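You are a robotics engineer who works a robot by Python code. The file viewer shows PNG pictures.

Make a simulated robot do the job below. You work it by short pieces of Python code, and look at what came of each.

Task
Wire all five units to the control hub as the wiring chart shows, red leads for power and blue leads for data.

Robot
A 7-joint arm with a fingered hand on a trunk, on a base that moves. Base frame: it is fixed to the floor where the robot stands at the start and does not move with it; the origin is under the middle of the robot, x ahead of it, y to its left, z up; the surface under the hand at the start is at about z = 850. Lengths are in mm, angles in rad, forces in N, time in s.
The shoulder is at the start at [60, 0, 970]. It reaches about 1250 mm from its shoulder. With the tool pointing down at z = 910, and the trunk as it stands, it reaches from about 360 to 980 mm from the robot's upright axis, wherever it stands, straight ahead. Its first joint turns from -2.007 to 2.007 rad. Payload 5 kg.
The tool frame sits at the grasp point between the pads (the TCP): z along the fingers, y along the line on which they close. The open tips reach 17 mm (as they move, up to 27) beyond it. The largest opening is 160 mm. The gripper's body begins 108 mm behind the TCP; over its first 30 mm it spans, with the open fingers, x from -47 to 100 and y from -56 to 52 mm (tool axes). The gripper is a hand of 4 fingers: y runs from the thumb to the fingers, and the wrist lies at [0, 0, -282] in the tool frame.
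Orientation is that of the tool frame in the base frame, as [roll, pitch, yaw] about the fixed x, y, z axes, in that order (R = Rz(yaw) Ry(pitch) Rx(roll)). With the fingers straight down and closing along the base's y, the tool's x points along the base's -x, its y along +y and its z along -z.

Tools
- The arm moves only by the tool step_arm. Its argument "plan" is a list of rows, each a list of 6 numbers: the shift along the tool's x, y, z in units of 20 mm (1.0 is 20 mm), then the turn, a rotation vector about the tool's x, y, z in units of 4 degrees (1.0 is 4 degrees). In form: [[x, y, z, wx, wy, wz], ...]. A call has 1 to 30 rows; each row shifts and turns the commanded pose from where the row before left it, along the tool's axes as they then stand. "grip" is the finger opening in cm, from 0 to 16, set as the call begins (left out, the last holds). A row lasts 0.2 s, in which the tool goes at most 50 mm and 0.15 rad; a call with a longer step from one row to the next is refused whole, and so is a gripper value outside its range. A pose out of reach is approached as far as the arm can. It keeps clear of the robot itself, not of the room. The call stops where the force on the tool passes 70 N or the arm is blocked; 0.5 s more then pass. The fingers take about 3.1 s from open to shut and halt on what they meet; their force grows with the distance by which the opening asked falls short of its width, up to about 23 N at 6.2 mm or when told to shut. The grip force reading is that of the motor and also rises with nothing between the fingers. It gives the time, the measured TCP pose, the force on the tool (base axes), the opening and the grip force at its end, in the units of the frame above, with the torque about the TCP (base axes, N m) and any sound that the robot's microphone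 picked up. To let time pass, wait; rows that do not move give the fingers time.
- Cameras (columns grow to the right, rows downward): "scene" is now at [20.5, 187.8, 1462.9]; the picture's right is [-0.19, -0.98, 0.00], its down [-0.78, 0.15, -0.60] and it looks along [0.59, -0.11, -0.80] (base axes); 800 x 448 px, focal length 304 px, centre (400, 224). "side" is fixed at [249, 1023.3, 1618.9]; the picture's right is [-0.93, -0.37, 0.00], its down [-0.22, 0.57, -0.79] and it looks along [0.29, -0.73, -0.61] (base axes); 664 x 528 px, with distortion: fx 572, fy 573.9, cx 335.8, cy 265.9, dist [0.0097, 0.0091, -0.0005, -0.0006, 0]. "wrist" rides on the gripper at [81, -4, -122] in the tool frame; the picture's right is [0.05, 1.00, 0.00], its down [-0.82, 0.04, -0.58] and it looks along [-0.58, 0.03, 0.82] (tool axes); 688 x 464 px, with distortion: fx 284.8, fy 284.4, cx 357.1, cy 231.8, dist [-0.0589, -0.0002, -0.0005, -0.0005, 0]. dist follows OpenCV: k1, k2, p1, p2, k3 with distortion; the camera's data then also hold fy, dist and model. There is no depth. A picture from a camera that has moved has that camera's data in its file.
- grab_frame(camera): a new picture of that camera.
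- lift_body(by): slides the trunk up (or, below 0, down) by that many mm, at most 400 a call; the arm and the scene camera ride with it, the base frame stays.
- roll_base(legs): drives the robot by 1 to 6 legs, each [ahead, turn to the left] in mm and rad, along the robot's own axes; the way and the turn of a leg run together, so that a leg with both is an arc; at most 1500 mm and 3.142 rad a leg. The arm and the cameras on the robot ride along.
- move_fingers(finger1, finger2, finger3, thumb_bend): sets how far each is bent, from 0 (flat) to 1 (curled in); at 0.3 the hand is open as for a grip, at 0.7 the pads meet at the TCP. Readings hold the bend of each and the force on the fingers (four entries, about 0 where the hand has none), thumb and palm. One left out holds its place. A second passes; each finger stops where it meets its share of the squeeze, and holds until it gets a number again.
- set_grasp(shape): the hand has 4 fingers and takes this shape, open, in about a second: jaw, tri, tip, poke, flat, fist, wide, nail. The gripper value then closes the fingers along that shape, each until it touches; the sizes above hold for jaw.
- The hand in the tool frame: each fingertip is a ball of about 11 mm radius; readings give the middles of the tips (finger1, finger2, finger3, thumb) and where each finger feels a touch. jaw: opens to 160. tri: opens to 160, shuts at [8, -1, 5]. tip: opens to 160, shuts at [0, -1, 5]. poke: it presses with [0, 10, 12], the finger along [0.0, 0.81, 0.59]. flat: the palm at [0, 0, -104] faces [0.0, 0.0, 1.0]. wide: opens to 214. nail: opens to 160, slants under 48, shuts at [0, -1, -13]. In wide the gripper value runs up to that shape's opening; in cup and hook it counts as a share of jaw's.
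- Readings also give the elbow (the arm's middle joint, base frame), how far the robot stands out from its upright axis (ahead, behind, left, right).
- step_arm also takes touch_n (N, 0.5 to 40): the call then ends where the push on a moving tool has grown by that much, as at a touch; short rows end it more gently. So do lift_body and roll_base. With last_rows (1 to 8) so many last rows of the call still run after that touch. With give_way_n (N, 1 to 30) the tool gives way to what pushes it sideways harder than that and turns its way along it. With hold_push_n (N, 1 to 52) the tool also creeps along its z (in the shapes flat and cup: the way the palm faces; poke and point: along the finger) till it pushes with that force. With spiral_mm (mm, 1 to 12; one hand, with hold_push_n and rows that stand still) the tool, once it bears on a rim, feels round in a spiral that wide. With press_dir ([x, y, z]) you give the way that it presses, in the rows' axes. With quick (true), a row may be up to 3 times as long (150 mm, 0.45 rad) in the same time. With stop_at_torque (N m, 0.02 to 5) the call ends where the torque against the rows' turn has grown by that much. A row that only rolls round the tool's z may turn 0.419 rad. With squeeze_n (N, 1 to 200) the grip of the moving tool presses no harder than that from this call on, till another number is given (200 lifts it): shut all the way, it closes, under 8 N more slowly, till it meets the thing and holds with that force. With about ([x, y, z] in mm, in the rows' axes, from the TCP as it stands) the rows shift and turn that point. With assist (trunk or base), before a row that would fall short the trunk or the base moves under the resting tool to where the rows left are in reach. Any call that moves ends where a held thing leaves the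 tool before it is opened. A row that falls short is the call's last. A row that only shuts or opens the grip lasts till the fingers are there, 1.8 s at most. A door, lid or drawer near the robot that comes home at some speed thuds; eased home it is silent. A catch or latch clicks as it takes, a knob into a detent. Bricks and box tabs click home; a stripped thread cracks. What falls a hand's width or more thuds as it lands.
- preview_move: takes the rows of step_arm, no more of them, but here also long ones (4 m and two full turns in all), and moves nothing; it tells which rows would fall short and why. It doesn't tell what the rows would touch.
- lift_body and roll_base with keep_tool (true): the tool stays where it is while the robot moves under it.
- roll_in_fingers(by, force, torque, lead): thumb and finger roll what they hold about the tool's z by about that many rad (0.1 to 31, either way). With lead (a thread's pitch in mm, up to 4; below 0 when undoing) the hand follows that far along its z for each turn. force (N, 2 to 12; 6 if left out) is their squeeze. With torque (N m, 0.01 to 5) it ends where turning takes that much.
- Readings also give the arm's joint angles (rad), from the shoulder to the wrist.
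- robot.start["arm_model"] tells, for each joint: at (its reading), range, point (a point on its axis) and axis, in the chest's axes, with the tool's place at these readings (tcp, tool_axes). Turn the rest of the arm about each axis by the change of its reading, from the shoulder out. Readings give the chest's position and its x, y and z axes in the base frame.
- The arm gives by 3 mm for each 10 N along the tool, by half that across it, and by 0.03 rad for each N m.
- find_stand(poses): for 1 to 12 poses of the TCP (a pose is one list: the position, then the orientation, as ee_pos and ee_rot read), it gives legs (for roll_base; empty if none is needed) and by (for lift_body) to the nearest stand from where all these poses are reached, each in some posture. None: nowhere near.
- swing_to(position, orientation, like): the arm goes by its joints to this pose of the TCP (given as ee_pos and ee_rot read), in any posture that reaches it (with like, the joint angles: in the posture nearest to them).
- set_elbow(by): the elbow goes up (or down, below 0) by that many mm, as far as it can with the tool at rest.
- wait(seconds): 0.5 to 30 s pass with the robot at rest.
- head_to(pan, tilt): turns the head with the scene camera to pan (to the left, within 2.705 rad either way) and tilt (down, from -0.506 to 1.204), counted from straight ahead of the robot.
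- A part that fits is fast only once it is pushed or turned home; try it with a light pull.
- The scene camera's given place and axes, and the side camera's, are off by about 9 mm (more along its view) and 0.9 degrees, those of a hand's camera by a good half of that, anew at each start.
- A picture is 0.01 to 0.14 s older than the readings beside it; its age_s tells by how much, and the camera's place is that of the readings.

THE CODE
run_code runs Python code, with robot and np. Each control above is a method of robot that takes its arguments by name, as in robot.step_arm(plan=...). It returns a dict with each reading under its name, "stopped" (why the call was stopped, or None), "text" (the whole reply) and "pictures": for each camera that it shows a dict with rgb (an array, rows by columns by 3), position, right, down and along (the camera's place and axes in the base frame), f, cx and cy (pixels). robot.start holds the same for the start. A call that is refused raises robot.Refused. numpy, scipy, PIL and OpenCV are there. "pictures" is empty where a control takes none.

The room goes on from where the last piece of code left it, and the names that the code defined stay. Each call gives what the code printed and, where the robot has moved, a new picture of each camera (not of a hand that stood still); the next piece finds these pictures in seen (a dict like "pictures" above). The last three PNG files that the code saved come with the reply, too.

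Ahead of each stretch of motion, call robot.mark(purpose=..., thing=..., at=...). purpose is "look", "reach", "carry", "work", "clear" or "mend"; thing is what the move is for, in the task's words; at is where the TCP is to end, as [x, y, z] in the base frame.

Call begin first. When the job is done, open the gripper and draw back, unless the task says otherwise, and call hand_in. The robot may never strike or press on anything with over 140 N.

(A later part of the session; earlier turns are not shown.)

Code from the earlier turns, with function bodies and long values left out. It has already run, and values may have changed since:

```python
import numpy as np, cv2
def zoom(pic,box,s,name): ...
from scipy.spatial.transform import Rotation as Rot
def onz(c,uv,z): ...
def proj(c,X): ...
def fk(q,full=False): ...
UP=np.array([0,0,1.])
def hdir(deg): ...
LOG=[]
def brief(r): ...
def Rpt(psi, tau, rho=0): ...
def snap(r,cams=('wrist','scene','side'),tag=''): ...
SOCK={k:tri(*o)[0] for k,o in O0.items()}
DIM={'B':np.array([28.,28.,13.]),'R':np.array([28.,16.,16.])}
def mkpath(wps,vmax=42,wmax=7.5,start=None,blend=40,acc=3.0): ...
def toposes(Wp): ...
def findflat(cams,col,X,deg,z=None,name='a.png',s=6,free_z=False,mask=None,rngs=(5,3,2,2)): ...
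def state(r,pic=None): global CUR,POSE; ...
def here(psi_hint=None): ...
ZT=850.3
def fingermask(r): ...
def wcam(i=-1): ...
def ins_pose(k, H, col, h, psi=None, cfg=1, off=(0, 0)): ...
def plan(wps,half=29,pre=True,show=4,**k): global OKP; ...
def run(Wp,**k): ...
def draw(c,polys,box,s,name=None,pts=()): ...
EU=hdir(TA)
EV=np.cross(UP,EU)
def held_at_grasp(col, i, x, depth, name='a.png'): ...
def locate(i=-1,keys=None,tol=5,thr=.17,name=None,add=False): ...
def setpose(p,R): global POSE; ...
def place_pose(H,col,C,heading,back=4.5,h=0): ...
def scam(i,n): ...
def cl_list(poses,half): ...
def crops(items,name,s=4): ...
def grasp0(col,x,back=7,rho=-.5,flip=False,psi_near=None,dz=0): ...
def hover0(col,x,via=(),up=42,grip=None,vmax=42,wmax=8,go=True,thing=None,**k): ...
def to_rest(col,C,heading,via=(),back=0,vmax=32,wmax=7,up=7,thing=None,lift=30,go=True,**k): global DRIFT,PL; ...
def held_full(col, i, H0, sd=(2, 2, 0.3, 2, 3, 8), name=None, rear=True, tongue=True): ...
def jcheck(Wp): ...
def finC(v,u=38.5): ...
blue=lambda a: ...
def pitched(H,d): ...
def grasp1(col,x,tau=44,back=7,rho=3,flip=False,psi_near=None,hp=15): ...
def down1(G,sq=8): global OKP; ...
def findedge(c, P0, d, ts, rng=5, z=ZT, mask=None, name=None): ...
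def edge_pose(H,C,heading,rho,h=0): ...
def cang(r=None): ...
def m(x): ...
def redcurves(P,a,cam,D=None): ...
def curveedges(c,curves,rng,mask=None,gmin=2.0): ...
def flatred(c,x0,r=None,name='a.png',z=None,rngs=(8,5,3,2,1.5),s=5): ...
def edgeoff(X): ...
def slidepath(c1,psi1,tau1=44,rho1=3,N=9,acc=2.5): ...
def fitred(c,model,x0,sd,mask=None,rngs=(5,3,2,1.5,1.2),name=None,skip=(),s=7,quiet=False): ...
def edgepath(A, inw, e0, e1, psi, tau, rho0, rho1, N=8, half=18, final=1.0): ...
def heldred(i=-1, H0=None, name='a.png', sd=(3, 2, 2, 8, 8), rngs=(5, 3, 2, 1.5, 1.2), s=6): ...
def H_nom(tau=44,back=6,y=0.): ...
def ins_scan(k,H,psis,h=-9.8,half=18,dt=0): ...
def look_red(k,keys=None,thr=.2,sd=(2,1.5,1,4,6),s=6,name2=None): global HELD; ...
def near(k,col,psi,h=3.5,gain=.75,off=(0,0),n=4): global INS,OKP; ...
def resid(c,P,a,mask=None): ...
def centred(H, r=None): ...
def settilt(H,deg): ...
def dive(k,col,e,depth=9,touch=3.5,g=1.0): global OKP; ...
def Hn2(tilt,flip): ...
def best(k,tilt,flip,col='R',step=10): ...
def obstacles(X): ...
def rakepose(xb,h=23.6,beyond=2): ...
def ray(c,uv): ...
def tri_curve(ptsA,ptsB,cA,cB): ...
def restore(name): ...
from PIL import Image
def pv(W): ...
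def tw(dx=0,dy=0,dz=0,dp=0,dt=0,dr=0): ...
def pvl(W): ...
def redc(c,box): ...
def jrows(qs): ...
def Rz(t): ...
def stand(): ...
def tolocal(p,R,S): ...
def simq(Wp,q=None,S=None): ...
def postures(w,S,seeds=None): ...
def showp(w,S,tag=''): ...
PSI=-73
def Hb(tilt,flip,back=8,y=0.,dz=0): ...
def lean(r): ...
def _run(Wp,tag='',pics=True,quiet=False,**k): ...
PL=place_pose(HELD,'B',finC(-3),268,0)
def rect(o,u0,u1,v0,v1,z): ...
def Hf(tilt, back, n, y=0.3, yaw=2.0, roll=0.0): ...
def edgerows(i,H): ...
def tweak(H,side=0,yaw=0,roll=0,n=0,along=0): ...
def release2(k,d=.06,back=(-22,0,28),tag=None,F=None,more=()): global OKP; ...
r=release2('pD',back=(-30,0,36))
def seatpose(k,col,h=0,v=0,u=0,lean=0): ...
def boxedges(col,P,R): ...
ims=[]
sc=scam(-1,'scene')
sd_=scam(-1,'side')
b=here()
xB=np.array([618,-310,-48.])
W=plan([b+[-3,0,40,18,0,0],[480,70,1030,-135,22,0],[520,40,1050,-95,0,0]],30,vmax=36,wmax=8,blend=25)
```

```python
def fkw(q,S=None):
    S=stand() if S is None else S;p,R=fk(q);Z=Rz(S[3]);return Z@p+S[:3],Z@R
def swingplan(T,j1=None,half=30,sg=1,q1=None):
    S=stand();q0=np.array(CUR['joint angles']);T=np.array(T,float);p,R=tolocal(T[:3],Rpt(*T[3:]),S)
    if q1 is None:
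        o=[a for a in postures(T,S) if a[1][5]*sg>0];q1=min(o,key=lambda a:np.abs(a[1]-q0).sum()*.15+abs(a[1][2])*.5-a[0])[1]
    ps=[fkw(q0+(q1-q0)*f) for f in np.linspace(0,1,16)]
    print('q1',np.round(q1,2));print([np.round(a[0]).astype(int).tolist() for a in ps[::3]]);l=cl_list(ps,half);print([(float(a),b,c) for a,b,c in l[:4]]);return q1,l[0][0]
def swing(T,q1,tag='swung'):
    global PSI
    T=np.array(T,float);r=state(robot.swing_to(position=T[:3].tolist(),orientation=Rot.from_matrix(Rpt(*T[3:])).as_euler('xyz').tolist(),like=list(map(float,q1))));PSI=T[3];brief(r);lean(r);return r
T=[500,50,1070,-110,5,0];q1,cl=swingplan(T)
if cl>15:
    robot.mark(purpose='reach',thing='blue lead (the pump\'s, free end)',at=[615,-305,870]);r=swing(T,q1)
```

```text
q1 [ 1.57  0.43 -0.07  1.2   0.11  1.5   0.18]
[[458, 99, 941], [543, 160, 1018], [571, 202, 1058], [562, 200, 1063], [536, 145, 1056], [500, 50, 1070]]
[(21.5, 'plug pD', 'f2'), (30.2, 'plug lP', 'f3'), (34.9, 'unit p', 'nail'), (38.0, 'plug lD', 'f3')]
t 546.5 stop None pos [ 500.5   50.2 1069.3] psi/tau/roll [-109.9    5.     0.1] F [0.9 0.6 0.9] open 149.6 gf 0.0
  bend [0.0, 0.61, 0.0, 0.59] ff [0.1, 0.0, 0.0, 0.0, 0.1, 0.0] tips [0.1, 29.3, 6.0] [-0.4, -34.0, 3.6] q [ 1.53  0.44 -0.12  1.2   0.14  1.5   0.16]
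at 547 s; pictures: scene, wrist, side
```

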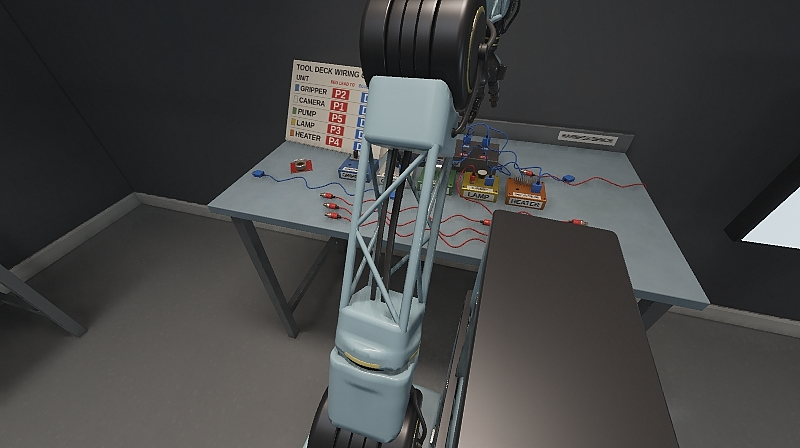

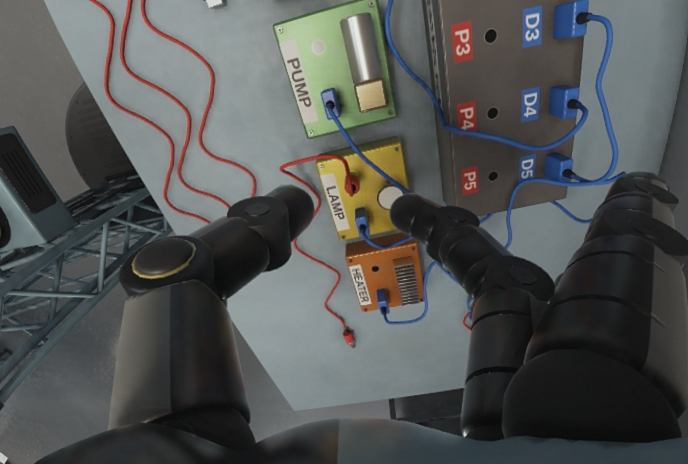

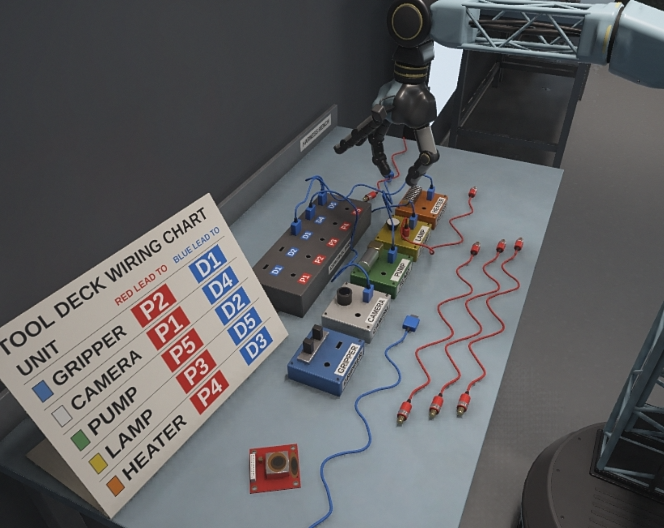

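```python
r=state(robot.roll_base(legs=[[-255,0]]));lean(r);print(r['robot x, y, heading'])
W=hover0('B',xB,flip=True,rho=0,go=False,up=46,via=[[560,-280,1000,-70,0,0]]);jcheck(W)
r=run(W,tag='hover B5a',grip=4.4)
zoom(LOG[-1]['wrist'],(220,60,500,300),5,'a.png')
```

```text
[-245.0, -181.1, 1.458]
grasp [ 614.04 -304.1   869.2   -46.      0.      0.  ] [(np.float64(0.4), 'table', 'nail'), (np.float64(85.7), 'feat h', 'cam'), (np.float64(94.4), 'unit h', 'cam'), (np.float64(98.8), 'plug hD', 'cam')]
clear: table/nail 46.4@11, table/f2 47.9@11, table/thumb 48.4@11, table/f1 66.9@11
11 rows; every row is in reach
joint margins [0.26 0.75 2.45 0.7  2.73 0.45 2.04] j2min 0.43 ikerr 0.000 end [ 1.69  0.87  0.05  0.77 -0.04  1.5  -0.96]
t 552.1 stop None pos [ 612.9 -303.2  916. ] psi/tau/roll [-45.8   0.    0.2] F [-0.1  0.4  0.8] open 44.7 gf 0.1
  bend [0.01, 0.59, 0.01, 0.59] ff [0.1, 0.0, 0.0, 0.0, 0.0, 0.0] tips [0.3, 33.4, 4.9] [-0.4, -34.0, 3.6] q [ 1.68  0.87  0.04  0.78 -0.02  1.5  -0.97]
  miss [-1.28  0.44  0.31  0.14  0.07  0.06] []
at 552 s; pictures: scene, wrist, side, a.png
```

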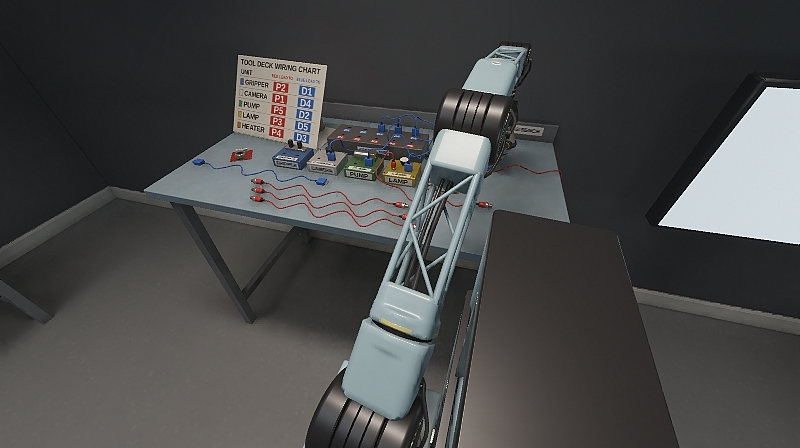

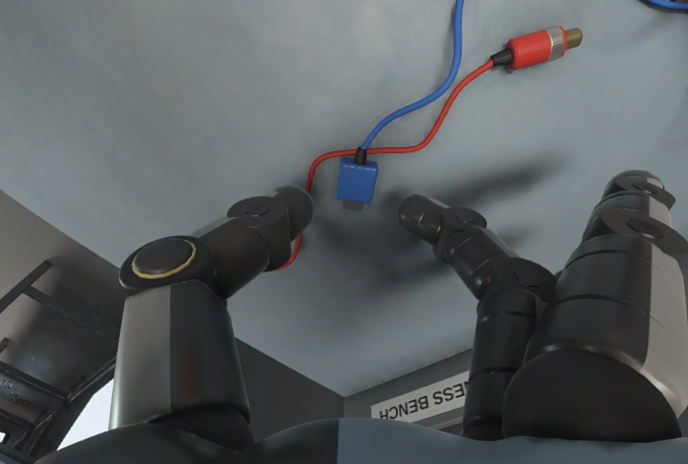

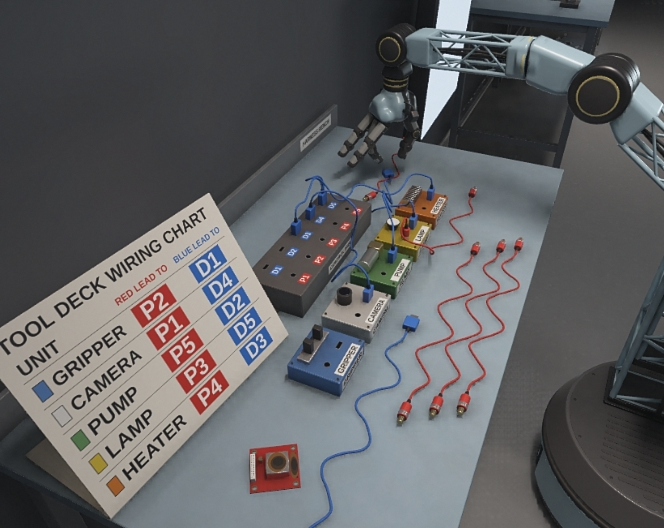

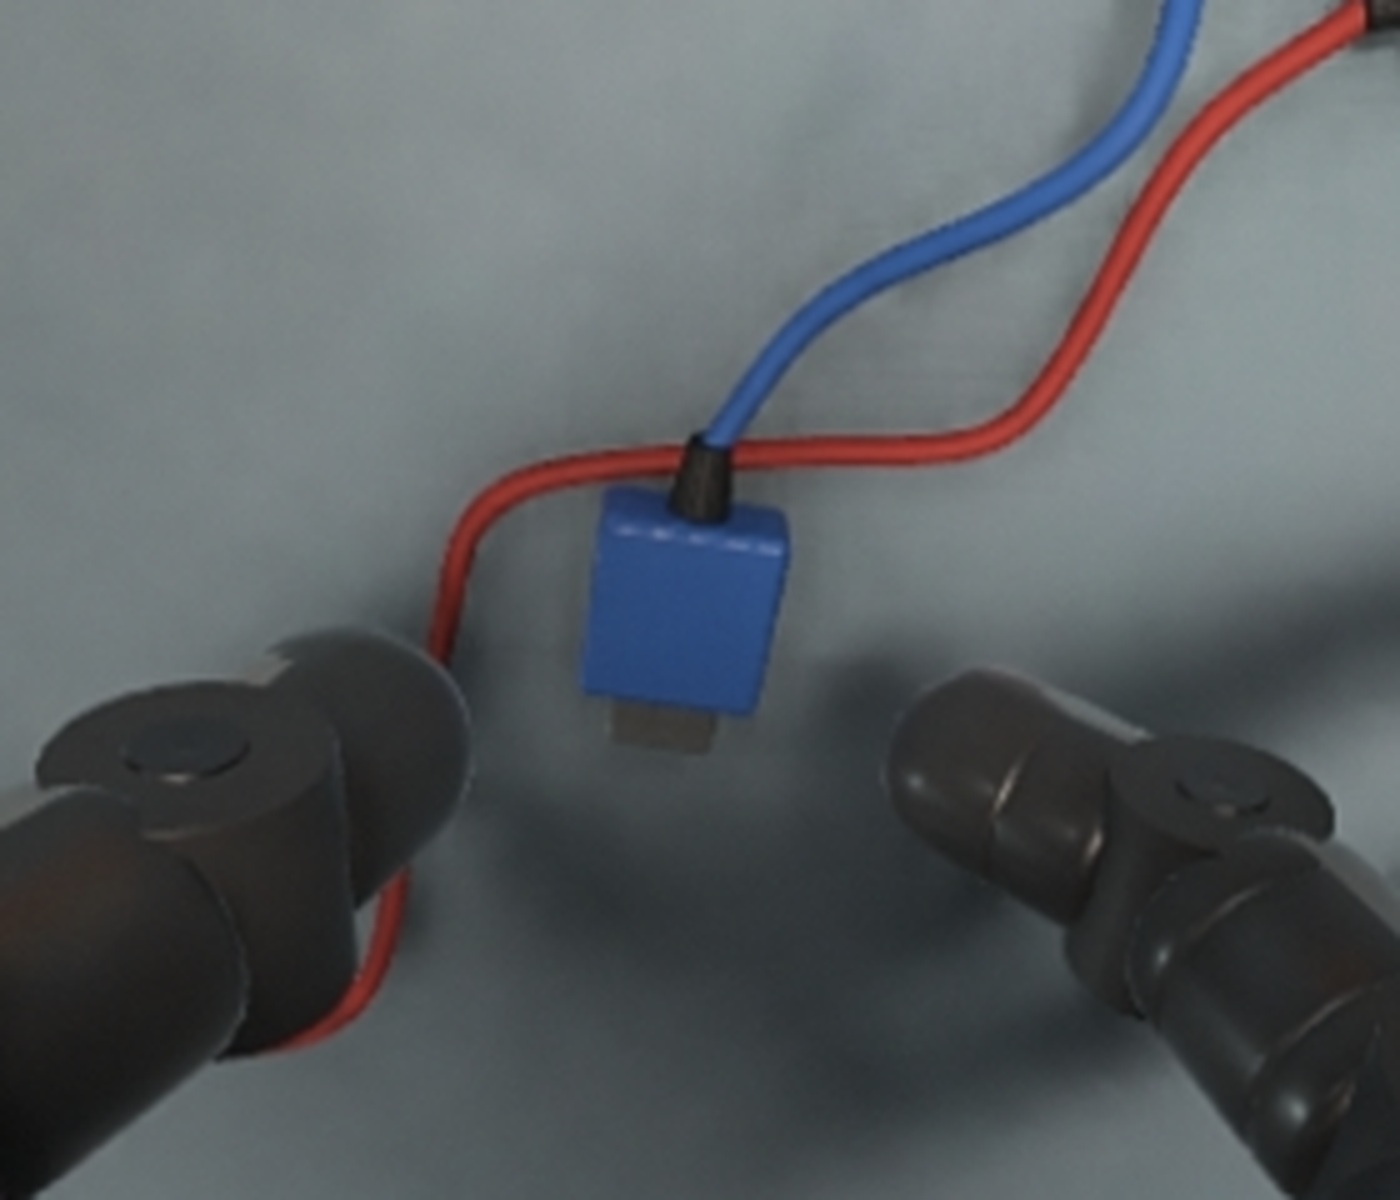

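```python
c=wcam(-1);X=onz(c,(357,182),ZT+9);xB=findflat([c],'B',X,-52,z=ZT+6.8,name='b.png',mask=fingermask(CUR))
print('red cable off',[np.round((onz(c,uv,ZT+2)-np.r_[xB[:2],ZT])@np.array([hdir(xB[2]),hdir(xB[2]+90)]).T,1) for uv in((318,159),(311,172),(308,190))])
G=grasp0('B',xB,flip=True,rho=0);h=here();OKP=True
robot.mark(purpose='reach',thing='blue lead (the pump\'s, free end)',at=G[:3].round().tolist())
A=mkpath([G+[0,0,24,0,0,0],G+[0,0,14,0,0,0]],vmax=11,wmax=4,blend=8,acc=2);r=run(np.vstack([A,A[-1:]]),tag='low',grip=3.3)
c=wcam(-1);x2=findflat([c],'B',xB,xB[2],z=ZT+6.8,name='a.png',mask=fingermask(CUR));print(grasp0('B',x2,flip=True,rho=0)-here())
```

```text
plug [ 617.63 -308.61  -51.73] err 0.34 [126]
red cable off [array([ -8.9, -27.8]), array([  1.5, -31.9]), array([ 16.1, -33.1])]
t 553.7 stop None pos [ 615.  -302.   883.7] psi/tau/roll [-49.7  -0.2   0. ] F [ 0.6 -0.5  0.2] open 32.7 gf 0.1
  bend [0.01, 0.62, 0.02, 0.62] ff [0.0, 0.0, 0.0, 0.0, 0.1, 0.0] tips [0.2, 26.3, 5.7] [-0.1, -28.9, 3.6] q [ 1.67  0.87  0.02  0.84 -0.02  1.43 -0.9 ]
  miss [ 1.7  -0.26  1.74  0.06 -0.25 -0.2 ] []
plug [ 620.26 -309.81  -52.05] err 0.15 [140]
[  0.96  -0.92 -15.74  -0.37   0.25   0.2 ]
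at 554 s; pictures: scene, wrist, side, b.png, a.png
```

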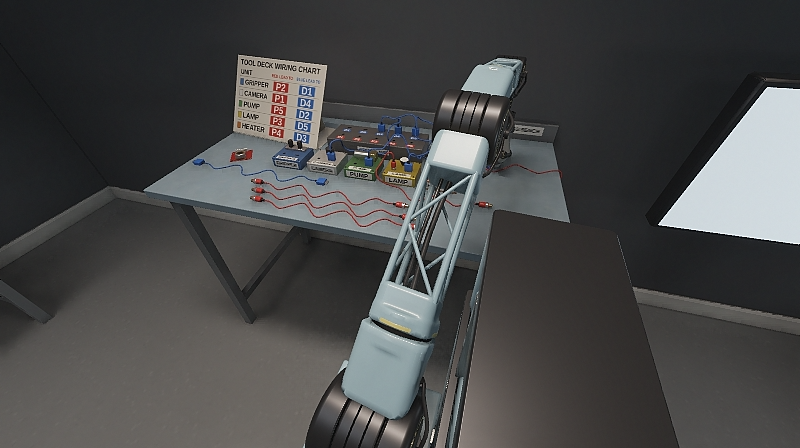

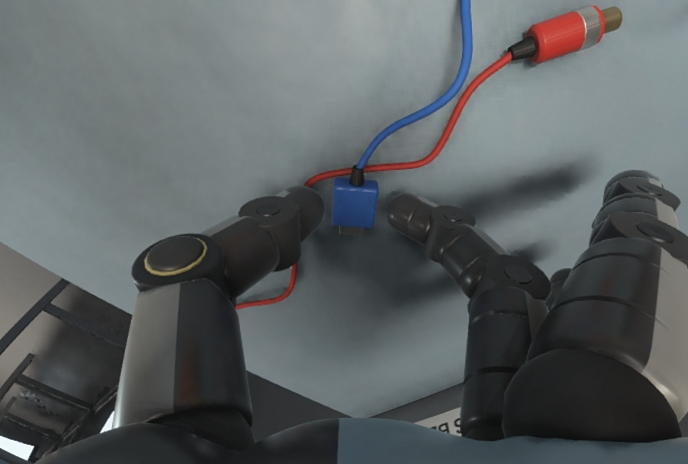

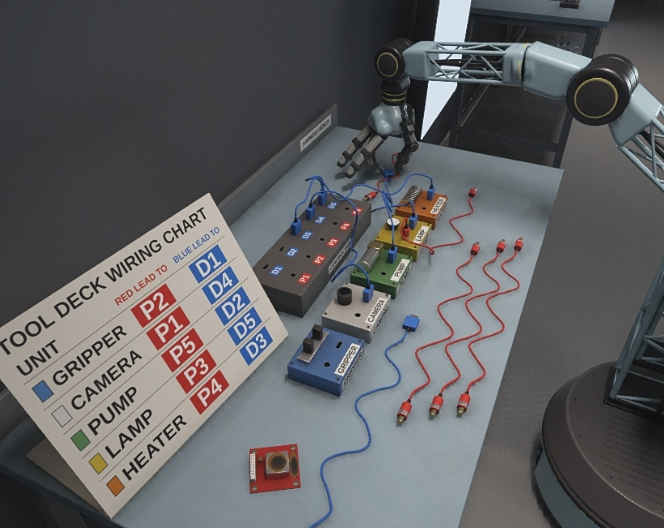

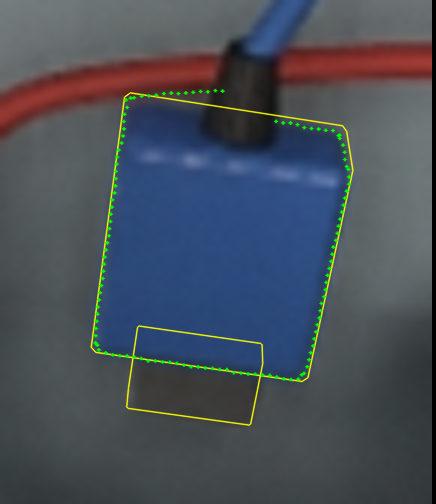

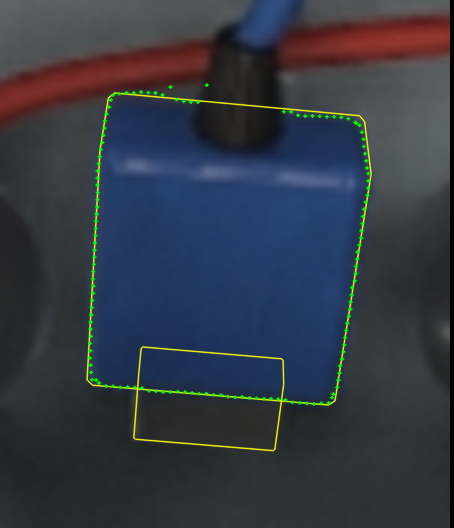

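```python
G=grasp0('B',x2,flip=True,rho=0);G[:2]-=.5*np.array([1.7,-.26]);sv=np.r_[hdir(x2[2]+90),0,0,0];fv=np.r_[hdir(x2[2]),0,0,0];z=lambda a:np.array([0,0,a,0,0,0.]);OKP=True
W=np.array([here(),G+3*fv+z(10),G+4*fv+z(5.5),G+4*fv+z(4.5)+3*sv,G+4*fv+z(4.5)+8*sv,G+4*fv+z(4.5)+13*sv,G+3*fv+z(4.2)+17*sv,G+1*fv+z(4)+15*sv,G+z(4)+13.5*sv])
r=run(W,tag='nudged');print(r.get('touch'))
c=wcam(-1);x3=findflat([c],'B',np.r_[x2[:2],0]+13*sv[:3],x2[2],z=ZT+6.8,name='a.png',mask=fingermask(CUR),rngs=(8,5,3,2));print(grasp0('B',x3,flip=True,rho=0)-here())
```

```text
t 555.8 stop None pos [ 626.  -296.   870.8] psi/tau/roll [-50.2   0.2   0.1] F [ 0.7 -0.7 -0.1] open 32.8 gf 0.0
  bend [0.01, 0.62, 0.02, 0.62] ff [0.1, 0.0, 0.1, 0.0, 0.1, 0.0] tips [0.2, 26.3, 5.7] [-0.1, -28.9, 3.6] q [ 1.66  0.91  0.02  0.8  -0.01  1.44 -0.89]
  miss [-2.02 -0.92 -2.45 -0.08  0.25  0.04] []
None
plug [ 628.84 -306.06  -41.78] err 0.37 [127]
[-0.23 -4.5  -1.55 10.34 -0.25 -0.04]
at 556 s; pictures: scene, wrist, side, a.png
```

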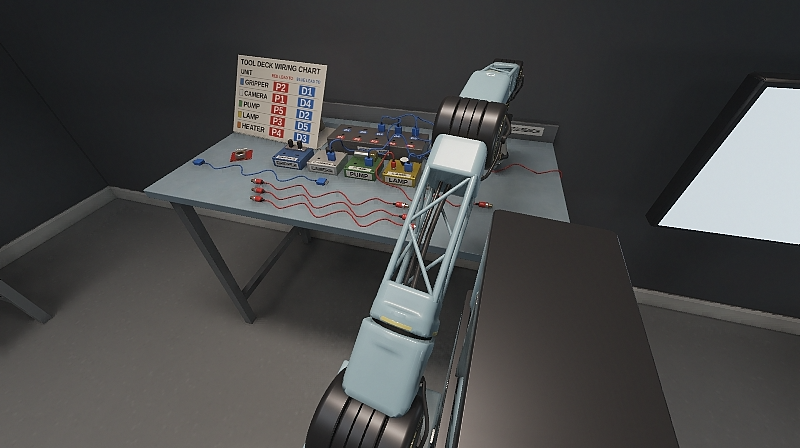

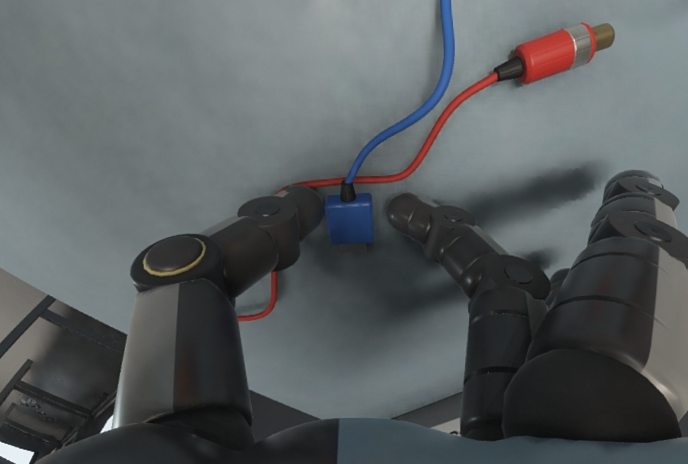

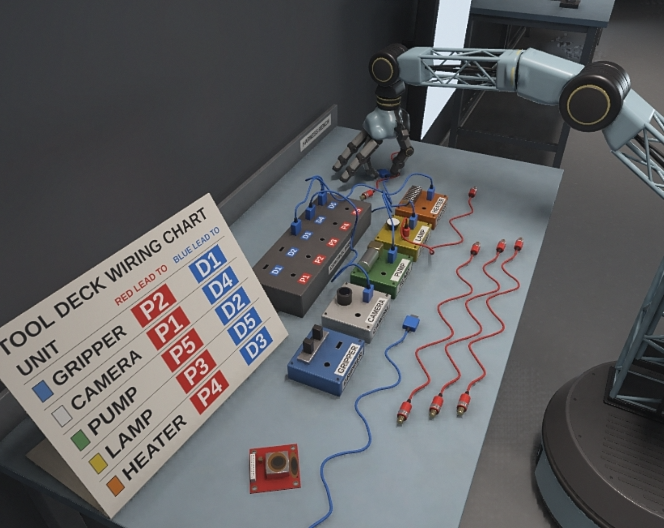

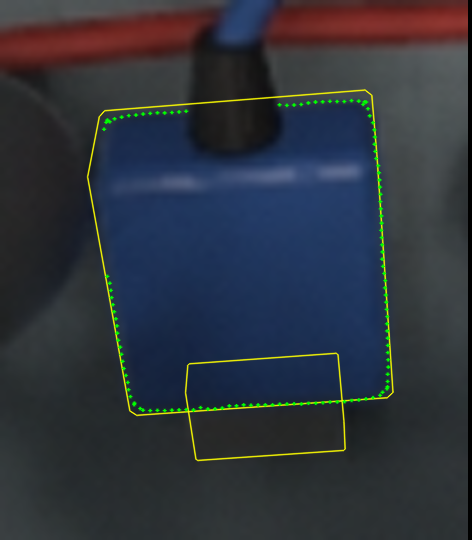

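```python
G=grasp0('B',x3,flip=True,rho=0);G[:3]+=1.8*hdir(x3[2]+90);h=here();G[3]-=1.5;OKP=True
W=np.array([h,h+(G+z(1.8)-h)*.5,G+z(1.8)]+[G+z(1-k*1.1) for k in range(6)])
r=run(W,pics=False,touch_n=2.5);print('touch',r['stopped'] is not None,r.get('touch'),here()-G)
r=state(robot.step_arm(plan=[[0]*6]*3,grip=0,squeeze_n=5.5,hold_push_n=4));brief(r);print(r.get('touch'))
snap(r,cams=('wrist',),tag='pinched');IG=len(LOG)-1
HELD=held_at_grasp('B',IG,x3,18.9-.5)
```

```text
t 558.2 stop stopped in row 8: the force on the tool changed by as much as was asked; the commanded pose now lies on the row's line, as far along as the tool got pos [ 627.6 -299.3  868.9] psi/tau/roll [-41.5  -0.2   0.1] F [ 0.  -0.6  3. ] open 33.3 gf 0.2
  bend [0.01, 0.62, 0.02, 0.62] ff [0.0, 0.0, 0.0, 0.0, 2.2, 0.0] tips [0.2, 26.3, 5.7] [-0.1, -28.9, 3.6] q [ 1.67  0.91  0.04  0.8  -0.03  1.43 -1.03]
  miss [ 1.86  1.    4.24 -0.09 -0.38  0.06] []
touch True [None, None, None, [3.7, -33.3, 19.1]] [ 1.86  1.   -0.26 -0.09 -0.38  0.06]
t 560.2 stop None pos [ 628.2 -300.5  868.4] psi/tau/roll [-41.5  -0.2   0. ] F [-0.18  0.02  4.46] open 22.4 gf 5.8
  bend [0.23, 0.64, 0.22, 0.65] ff [0.1, 4.8, 0.1, 0.0, 8.7, 0.1] tips [-0.2, 21.8, 6.5] [0.1, -22.8, 3.7] q [ 1.67  0.91  0.04  0.8  -0.04  1.43 -1.03]
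[None, [-0.5, 14.3, 6.8], None, [1.1, -18.1, 10.9]]
held [-3.93 -1.01 12.12] axis [-1.    0.06  0.  ] w [ 0.06  1.   -0.  ] err 0.12 55 pose-depth 18.3
at 560 s; pictures: scene, wrist, side, a.png
```

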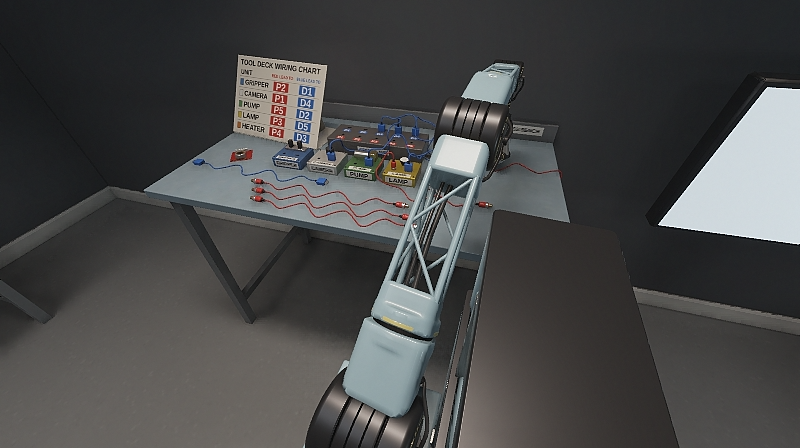

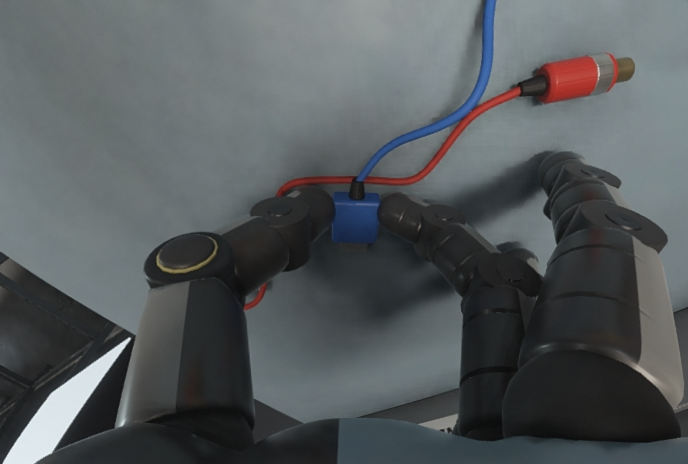

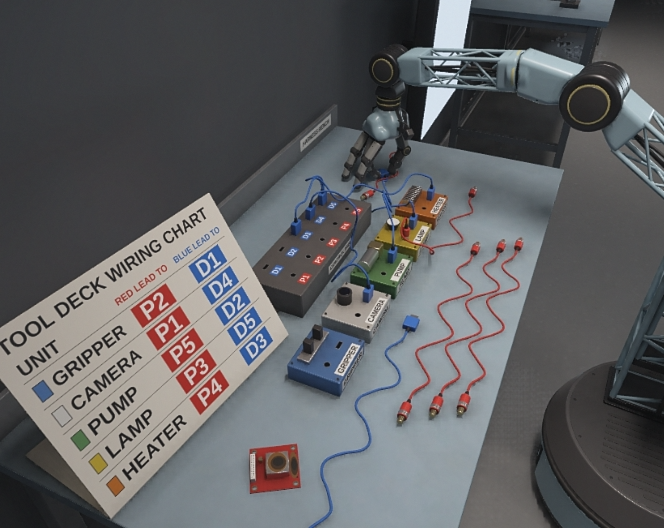

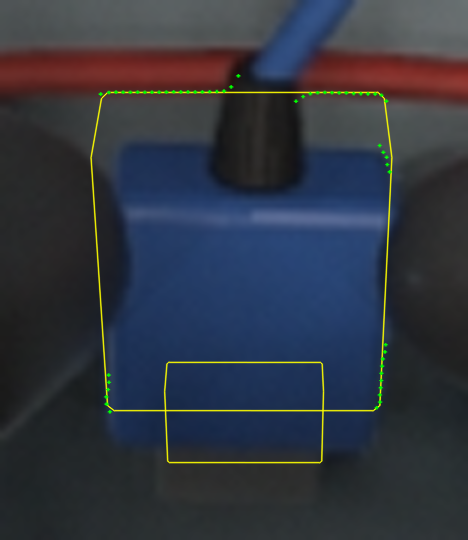

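```python
HELD=held_at_grasp('B',IG,np.r_[x3[:2]+5*hdir(x3[2])[:2],x3[2]],18.4,name='b.png')
W=to_rest('B',finC(-5),266,via=[[590,-250,1000,-62,0,0],[520,-140,1015,-92,0,0]],lift=45,up=8,go=False,vmax=28);jcheck(W)
robot.mark(purpose='carry',thing='blue lead',at=PL[:3].round().tolist())
r=run(W,tag='over rest');print(r.get('touch'))
p,R,c=locate(-1,None,thr=.2);setpose(p,R);H=held_full('B',-1,HELD,sd=(1.5,1,1,3,3,10),tongue=True,name='a.png');print('PL-here',place_pose(H,'B',finC(-5),266,0)-here())
```

```text
held [-8.67 -0.61 12.14] axis [-1.    0.04  0.  ] w [ 0.04  1.   -0.  ] err 0.35 93 pose-depth 18.3
place [ 516.31 -127.89  923.3   -96.03   -0.23   -0.08] [(np.float64(-1.7), 'feat h', 'thumb'), (np.float64(2.2), 'hub', 'f1d'), (np.float64(7.1), 'unit h', 'nail'), (np.float64(20.7), 'plug lP', 'cam')]
clear: table/nail -0.2@0, table/f2 1.3@0, table/thumb 1.9@0, table/f1d 4.1@0
17 rows; every row is in reach
joint margins [0.28 0.86 2.45 0.68 2.8  0.42 1.97] j2min 0.55 ikerr 0.000 end [ 1.39  0.56 -0.11  1.29  0.06  1.29  0.06]
t 563.9 stop None pos [ 517.9 -128.4  931.8] psi/tau/roll [-95.9   0.1   0. ] F [0.1 0.2 0.2] open 22.3 gf 5.7
  bend [0.25, 0.64, 0.22, 0.65] ff [0.0, 4.5, 0.0, 0.0, 4.6, 0.0] tips [-0.2, 21.8, 6.5] [0.1, -22.8, 3.7] q [ 1.38  0.56 -0.14  1.29  0.08  1.3   0.04]
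  miss [ 1.48 -0.18 -0.1   0.2   0.43 -0.16] []
[None, [0.5, 13.6, 6.5], None, [-0.4, -12.6, 5.0]]
locate [ 0.89  1.31  0.35 -1.28  1.   -0.11] {'hP': (np.float64(0.03), [0.0, 0.0])}
full [ 0.71  0.12 -0.47  0.93 -0.35  0.02  0.28] held [-9.37 -0.42 12.62] axis [-1.    0.03  0.  ] w [ 0.03  1.   -0.02] 85 25 err 0.18
PL-here [-2.41  2.38 -8.    0.11 -0.42 -0.82]
at 564 s; pictures: scene, wrist, side, b.png, a.png
```

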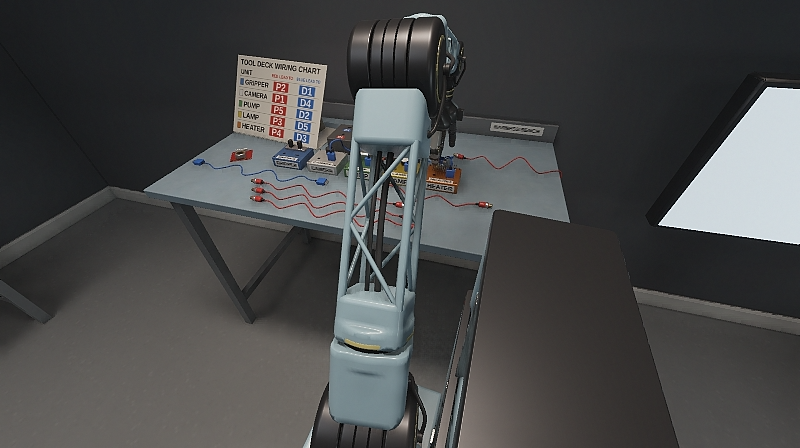

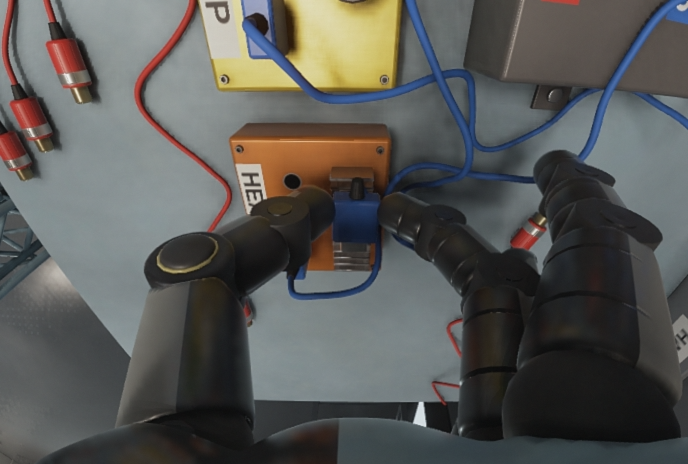

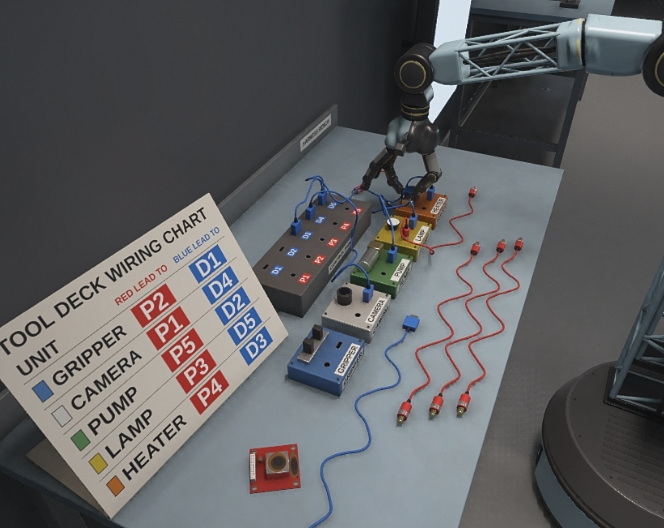

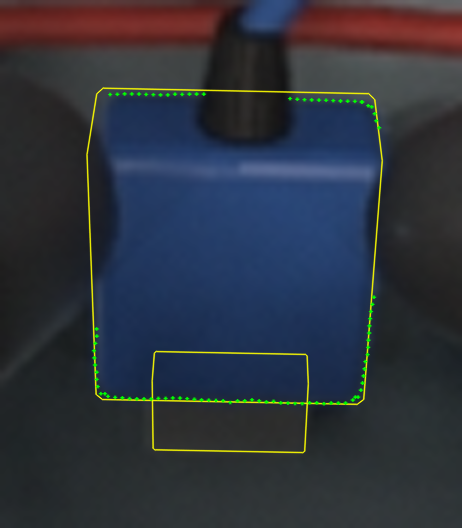

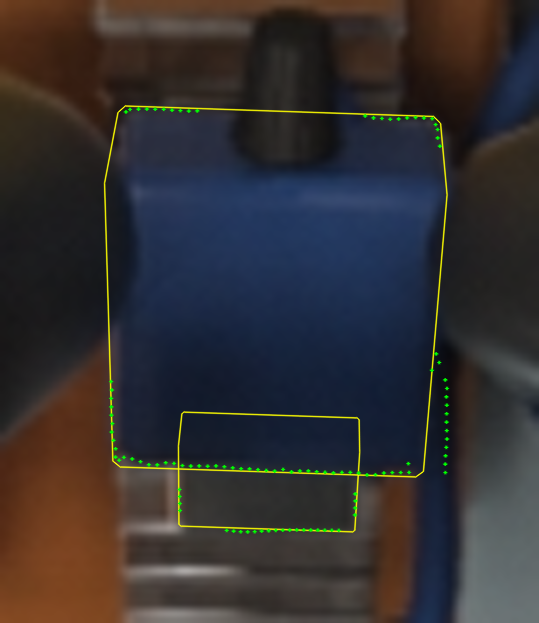

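```python
c=LOG[-1]['wrist'];im=c['rgb'][130:300,290:500].astype(float);im=(255*(im/255)**.6).astype(np.uint8)
Image.fromarray(cv2.resize(im,None,fx=7,fy=7,interpolation=cv2.INTER_CUBIC)).save('a.png')
crops([(LOG[-1]['side'],(360,160,450,230)),(LOG[-1]['scene'],(420,135,480,195))],'b.png',11)
```

```text
at 564 s; pictures: a.png, b.png
```

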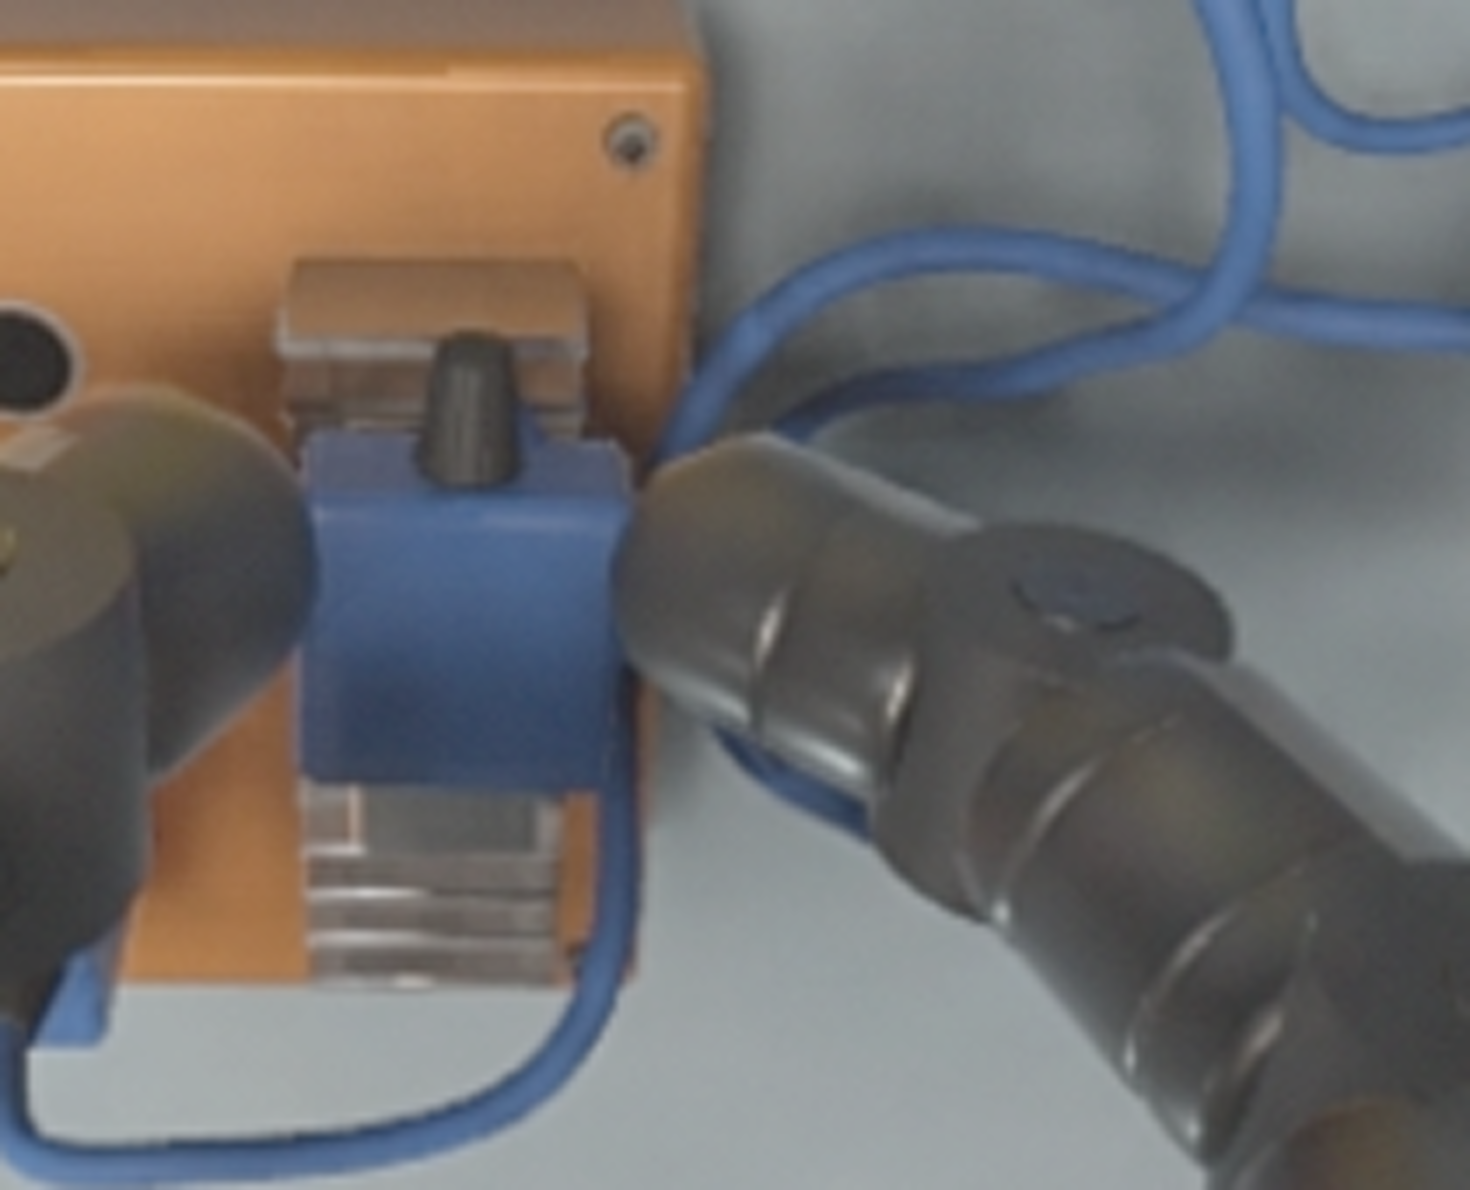

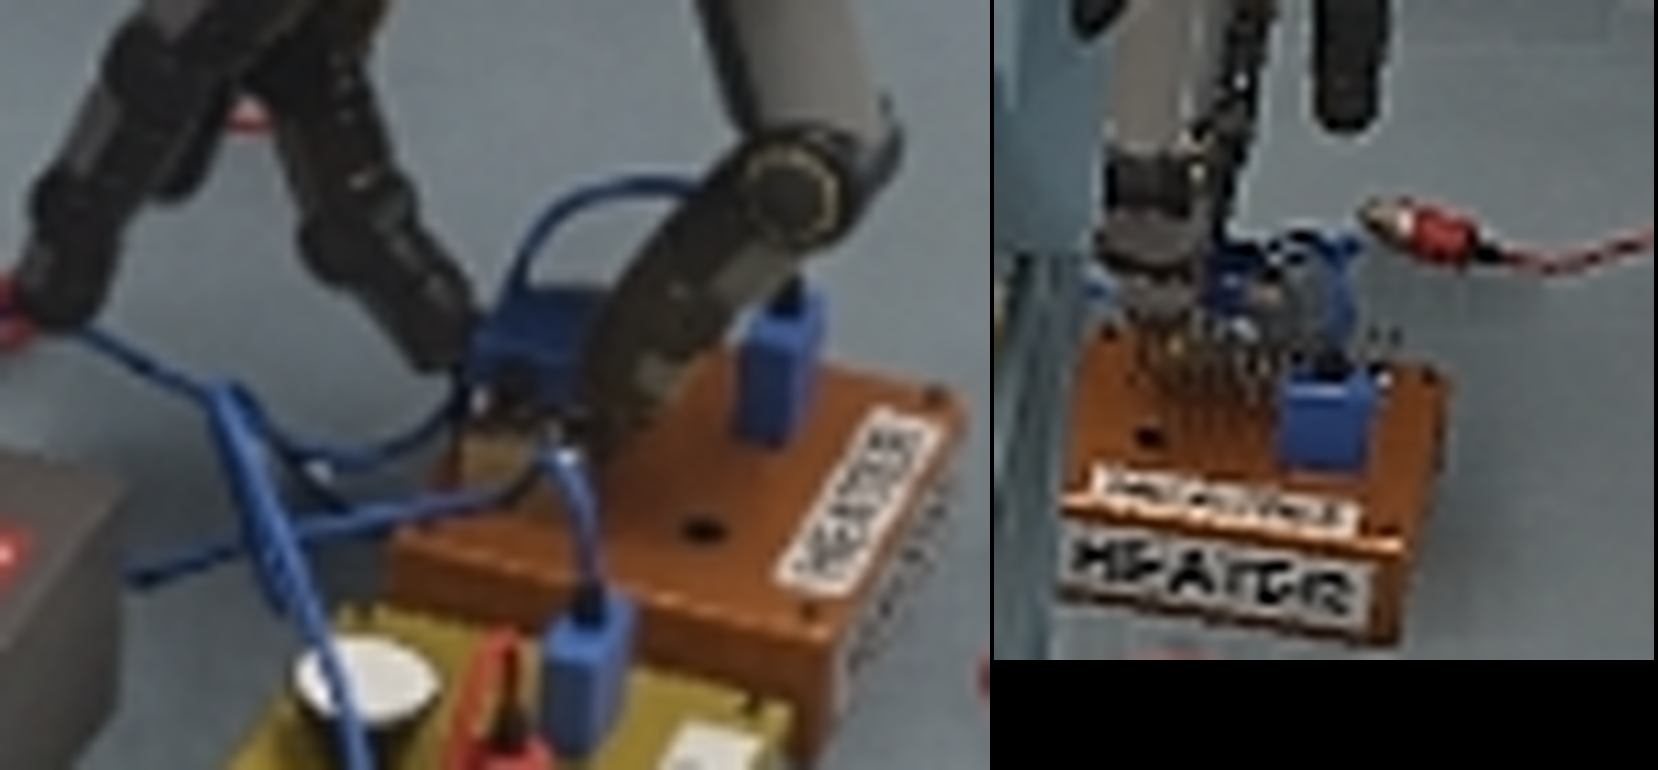

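```python
HELD=H;b=here()
W=to_rest('B',finC(-5),266,via=[[528,-85,1015,-96,0,0],[545,10,1075,-96,0,0],[535,-40,1030,-96,0,0],[519,-112,972,-96,0,0]],lift=35,up=8,go=False,vmax=28);jcheck(W)
robot.mark(purpose='mend',thing='blue lead: get its cable out from under the plug',at=PL[:3].round().tolist())
r=run(W,tag='over rest');print(r.get('touch'))
p,R,c=locate(-1,None,thr=.2);setpose(p,R);H=held_full('B',-1,HELD,sd=(1.5,1,1,3,3,10),tongue=True,name='a.png');print('PL-here',place_pose(H,'B',finC(-5),266,0)-here())
```

```text
place [ 516.34 -127.18  923.76  -95.68   -0.29   -1.01] [(np.float64(-1.2), 'feat h', 'thumb'), (np.float64(0.8), 'hub', 'f1d'), (np.float64(8.0), 'unit h', 'nail'), (np.float64(20.9), 'plug lP', 'cam')]
clear: feat h/thumb 11.6@0, feat h/f2 11.8@18, feat h/nail 13.2@0, hub/f1d 26.0@18
18 rows; every row is in reach
joint margins [0.16 0.87 2.43 0.8  2.78 0.35 2.77] j2min 0.56 ikerr 0.000 end [ 1.38  0.57 -0.14  1.27  0.07  1.32  0.05]
t 568.7 stop None pos [ 514.4 -126.6  929.1] psi/tau/roll [-95.8  -0.5  -0.8] F [-0.4  0.   0.1] open 21.9 gf 5.5
  bend [0.25, 0.64, 0.22, 0.65] ff [0.0, 4.6, 0.0, 0.0, 4.5, 0.1] tips [-0.2, 21.8, 6.5] [0.1, -22.8, 3.7] q [ 1.38  0.57 -0.12  1.29  0.06  1.3   0.06]
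  miss [-2.29  2.39 -3.05 -0.2  -0.24  0.15] []
[None, [-0.3, 13.7, 5.6], None, [-0.3, -12.5, 5.1]]
locate [0. 0. 0. 0. 0. 0.] {}
full [ 0.21  0.24 -0.59 -0.77 -0.17  0.56  0.3 ] held [-9.51 -0.28 13.3 ] axis [-1.    0.03  0.01] w [ 0.03  1.   -0.  ] 78 29 err 0.16
PL-here [ 1.99 -2.09 -4.35  0.36 -0.29  0.64]
at 569 s; pictures: scene, wrist, side, a.png
```

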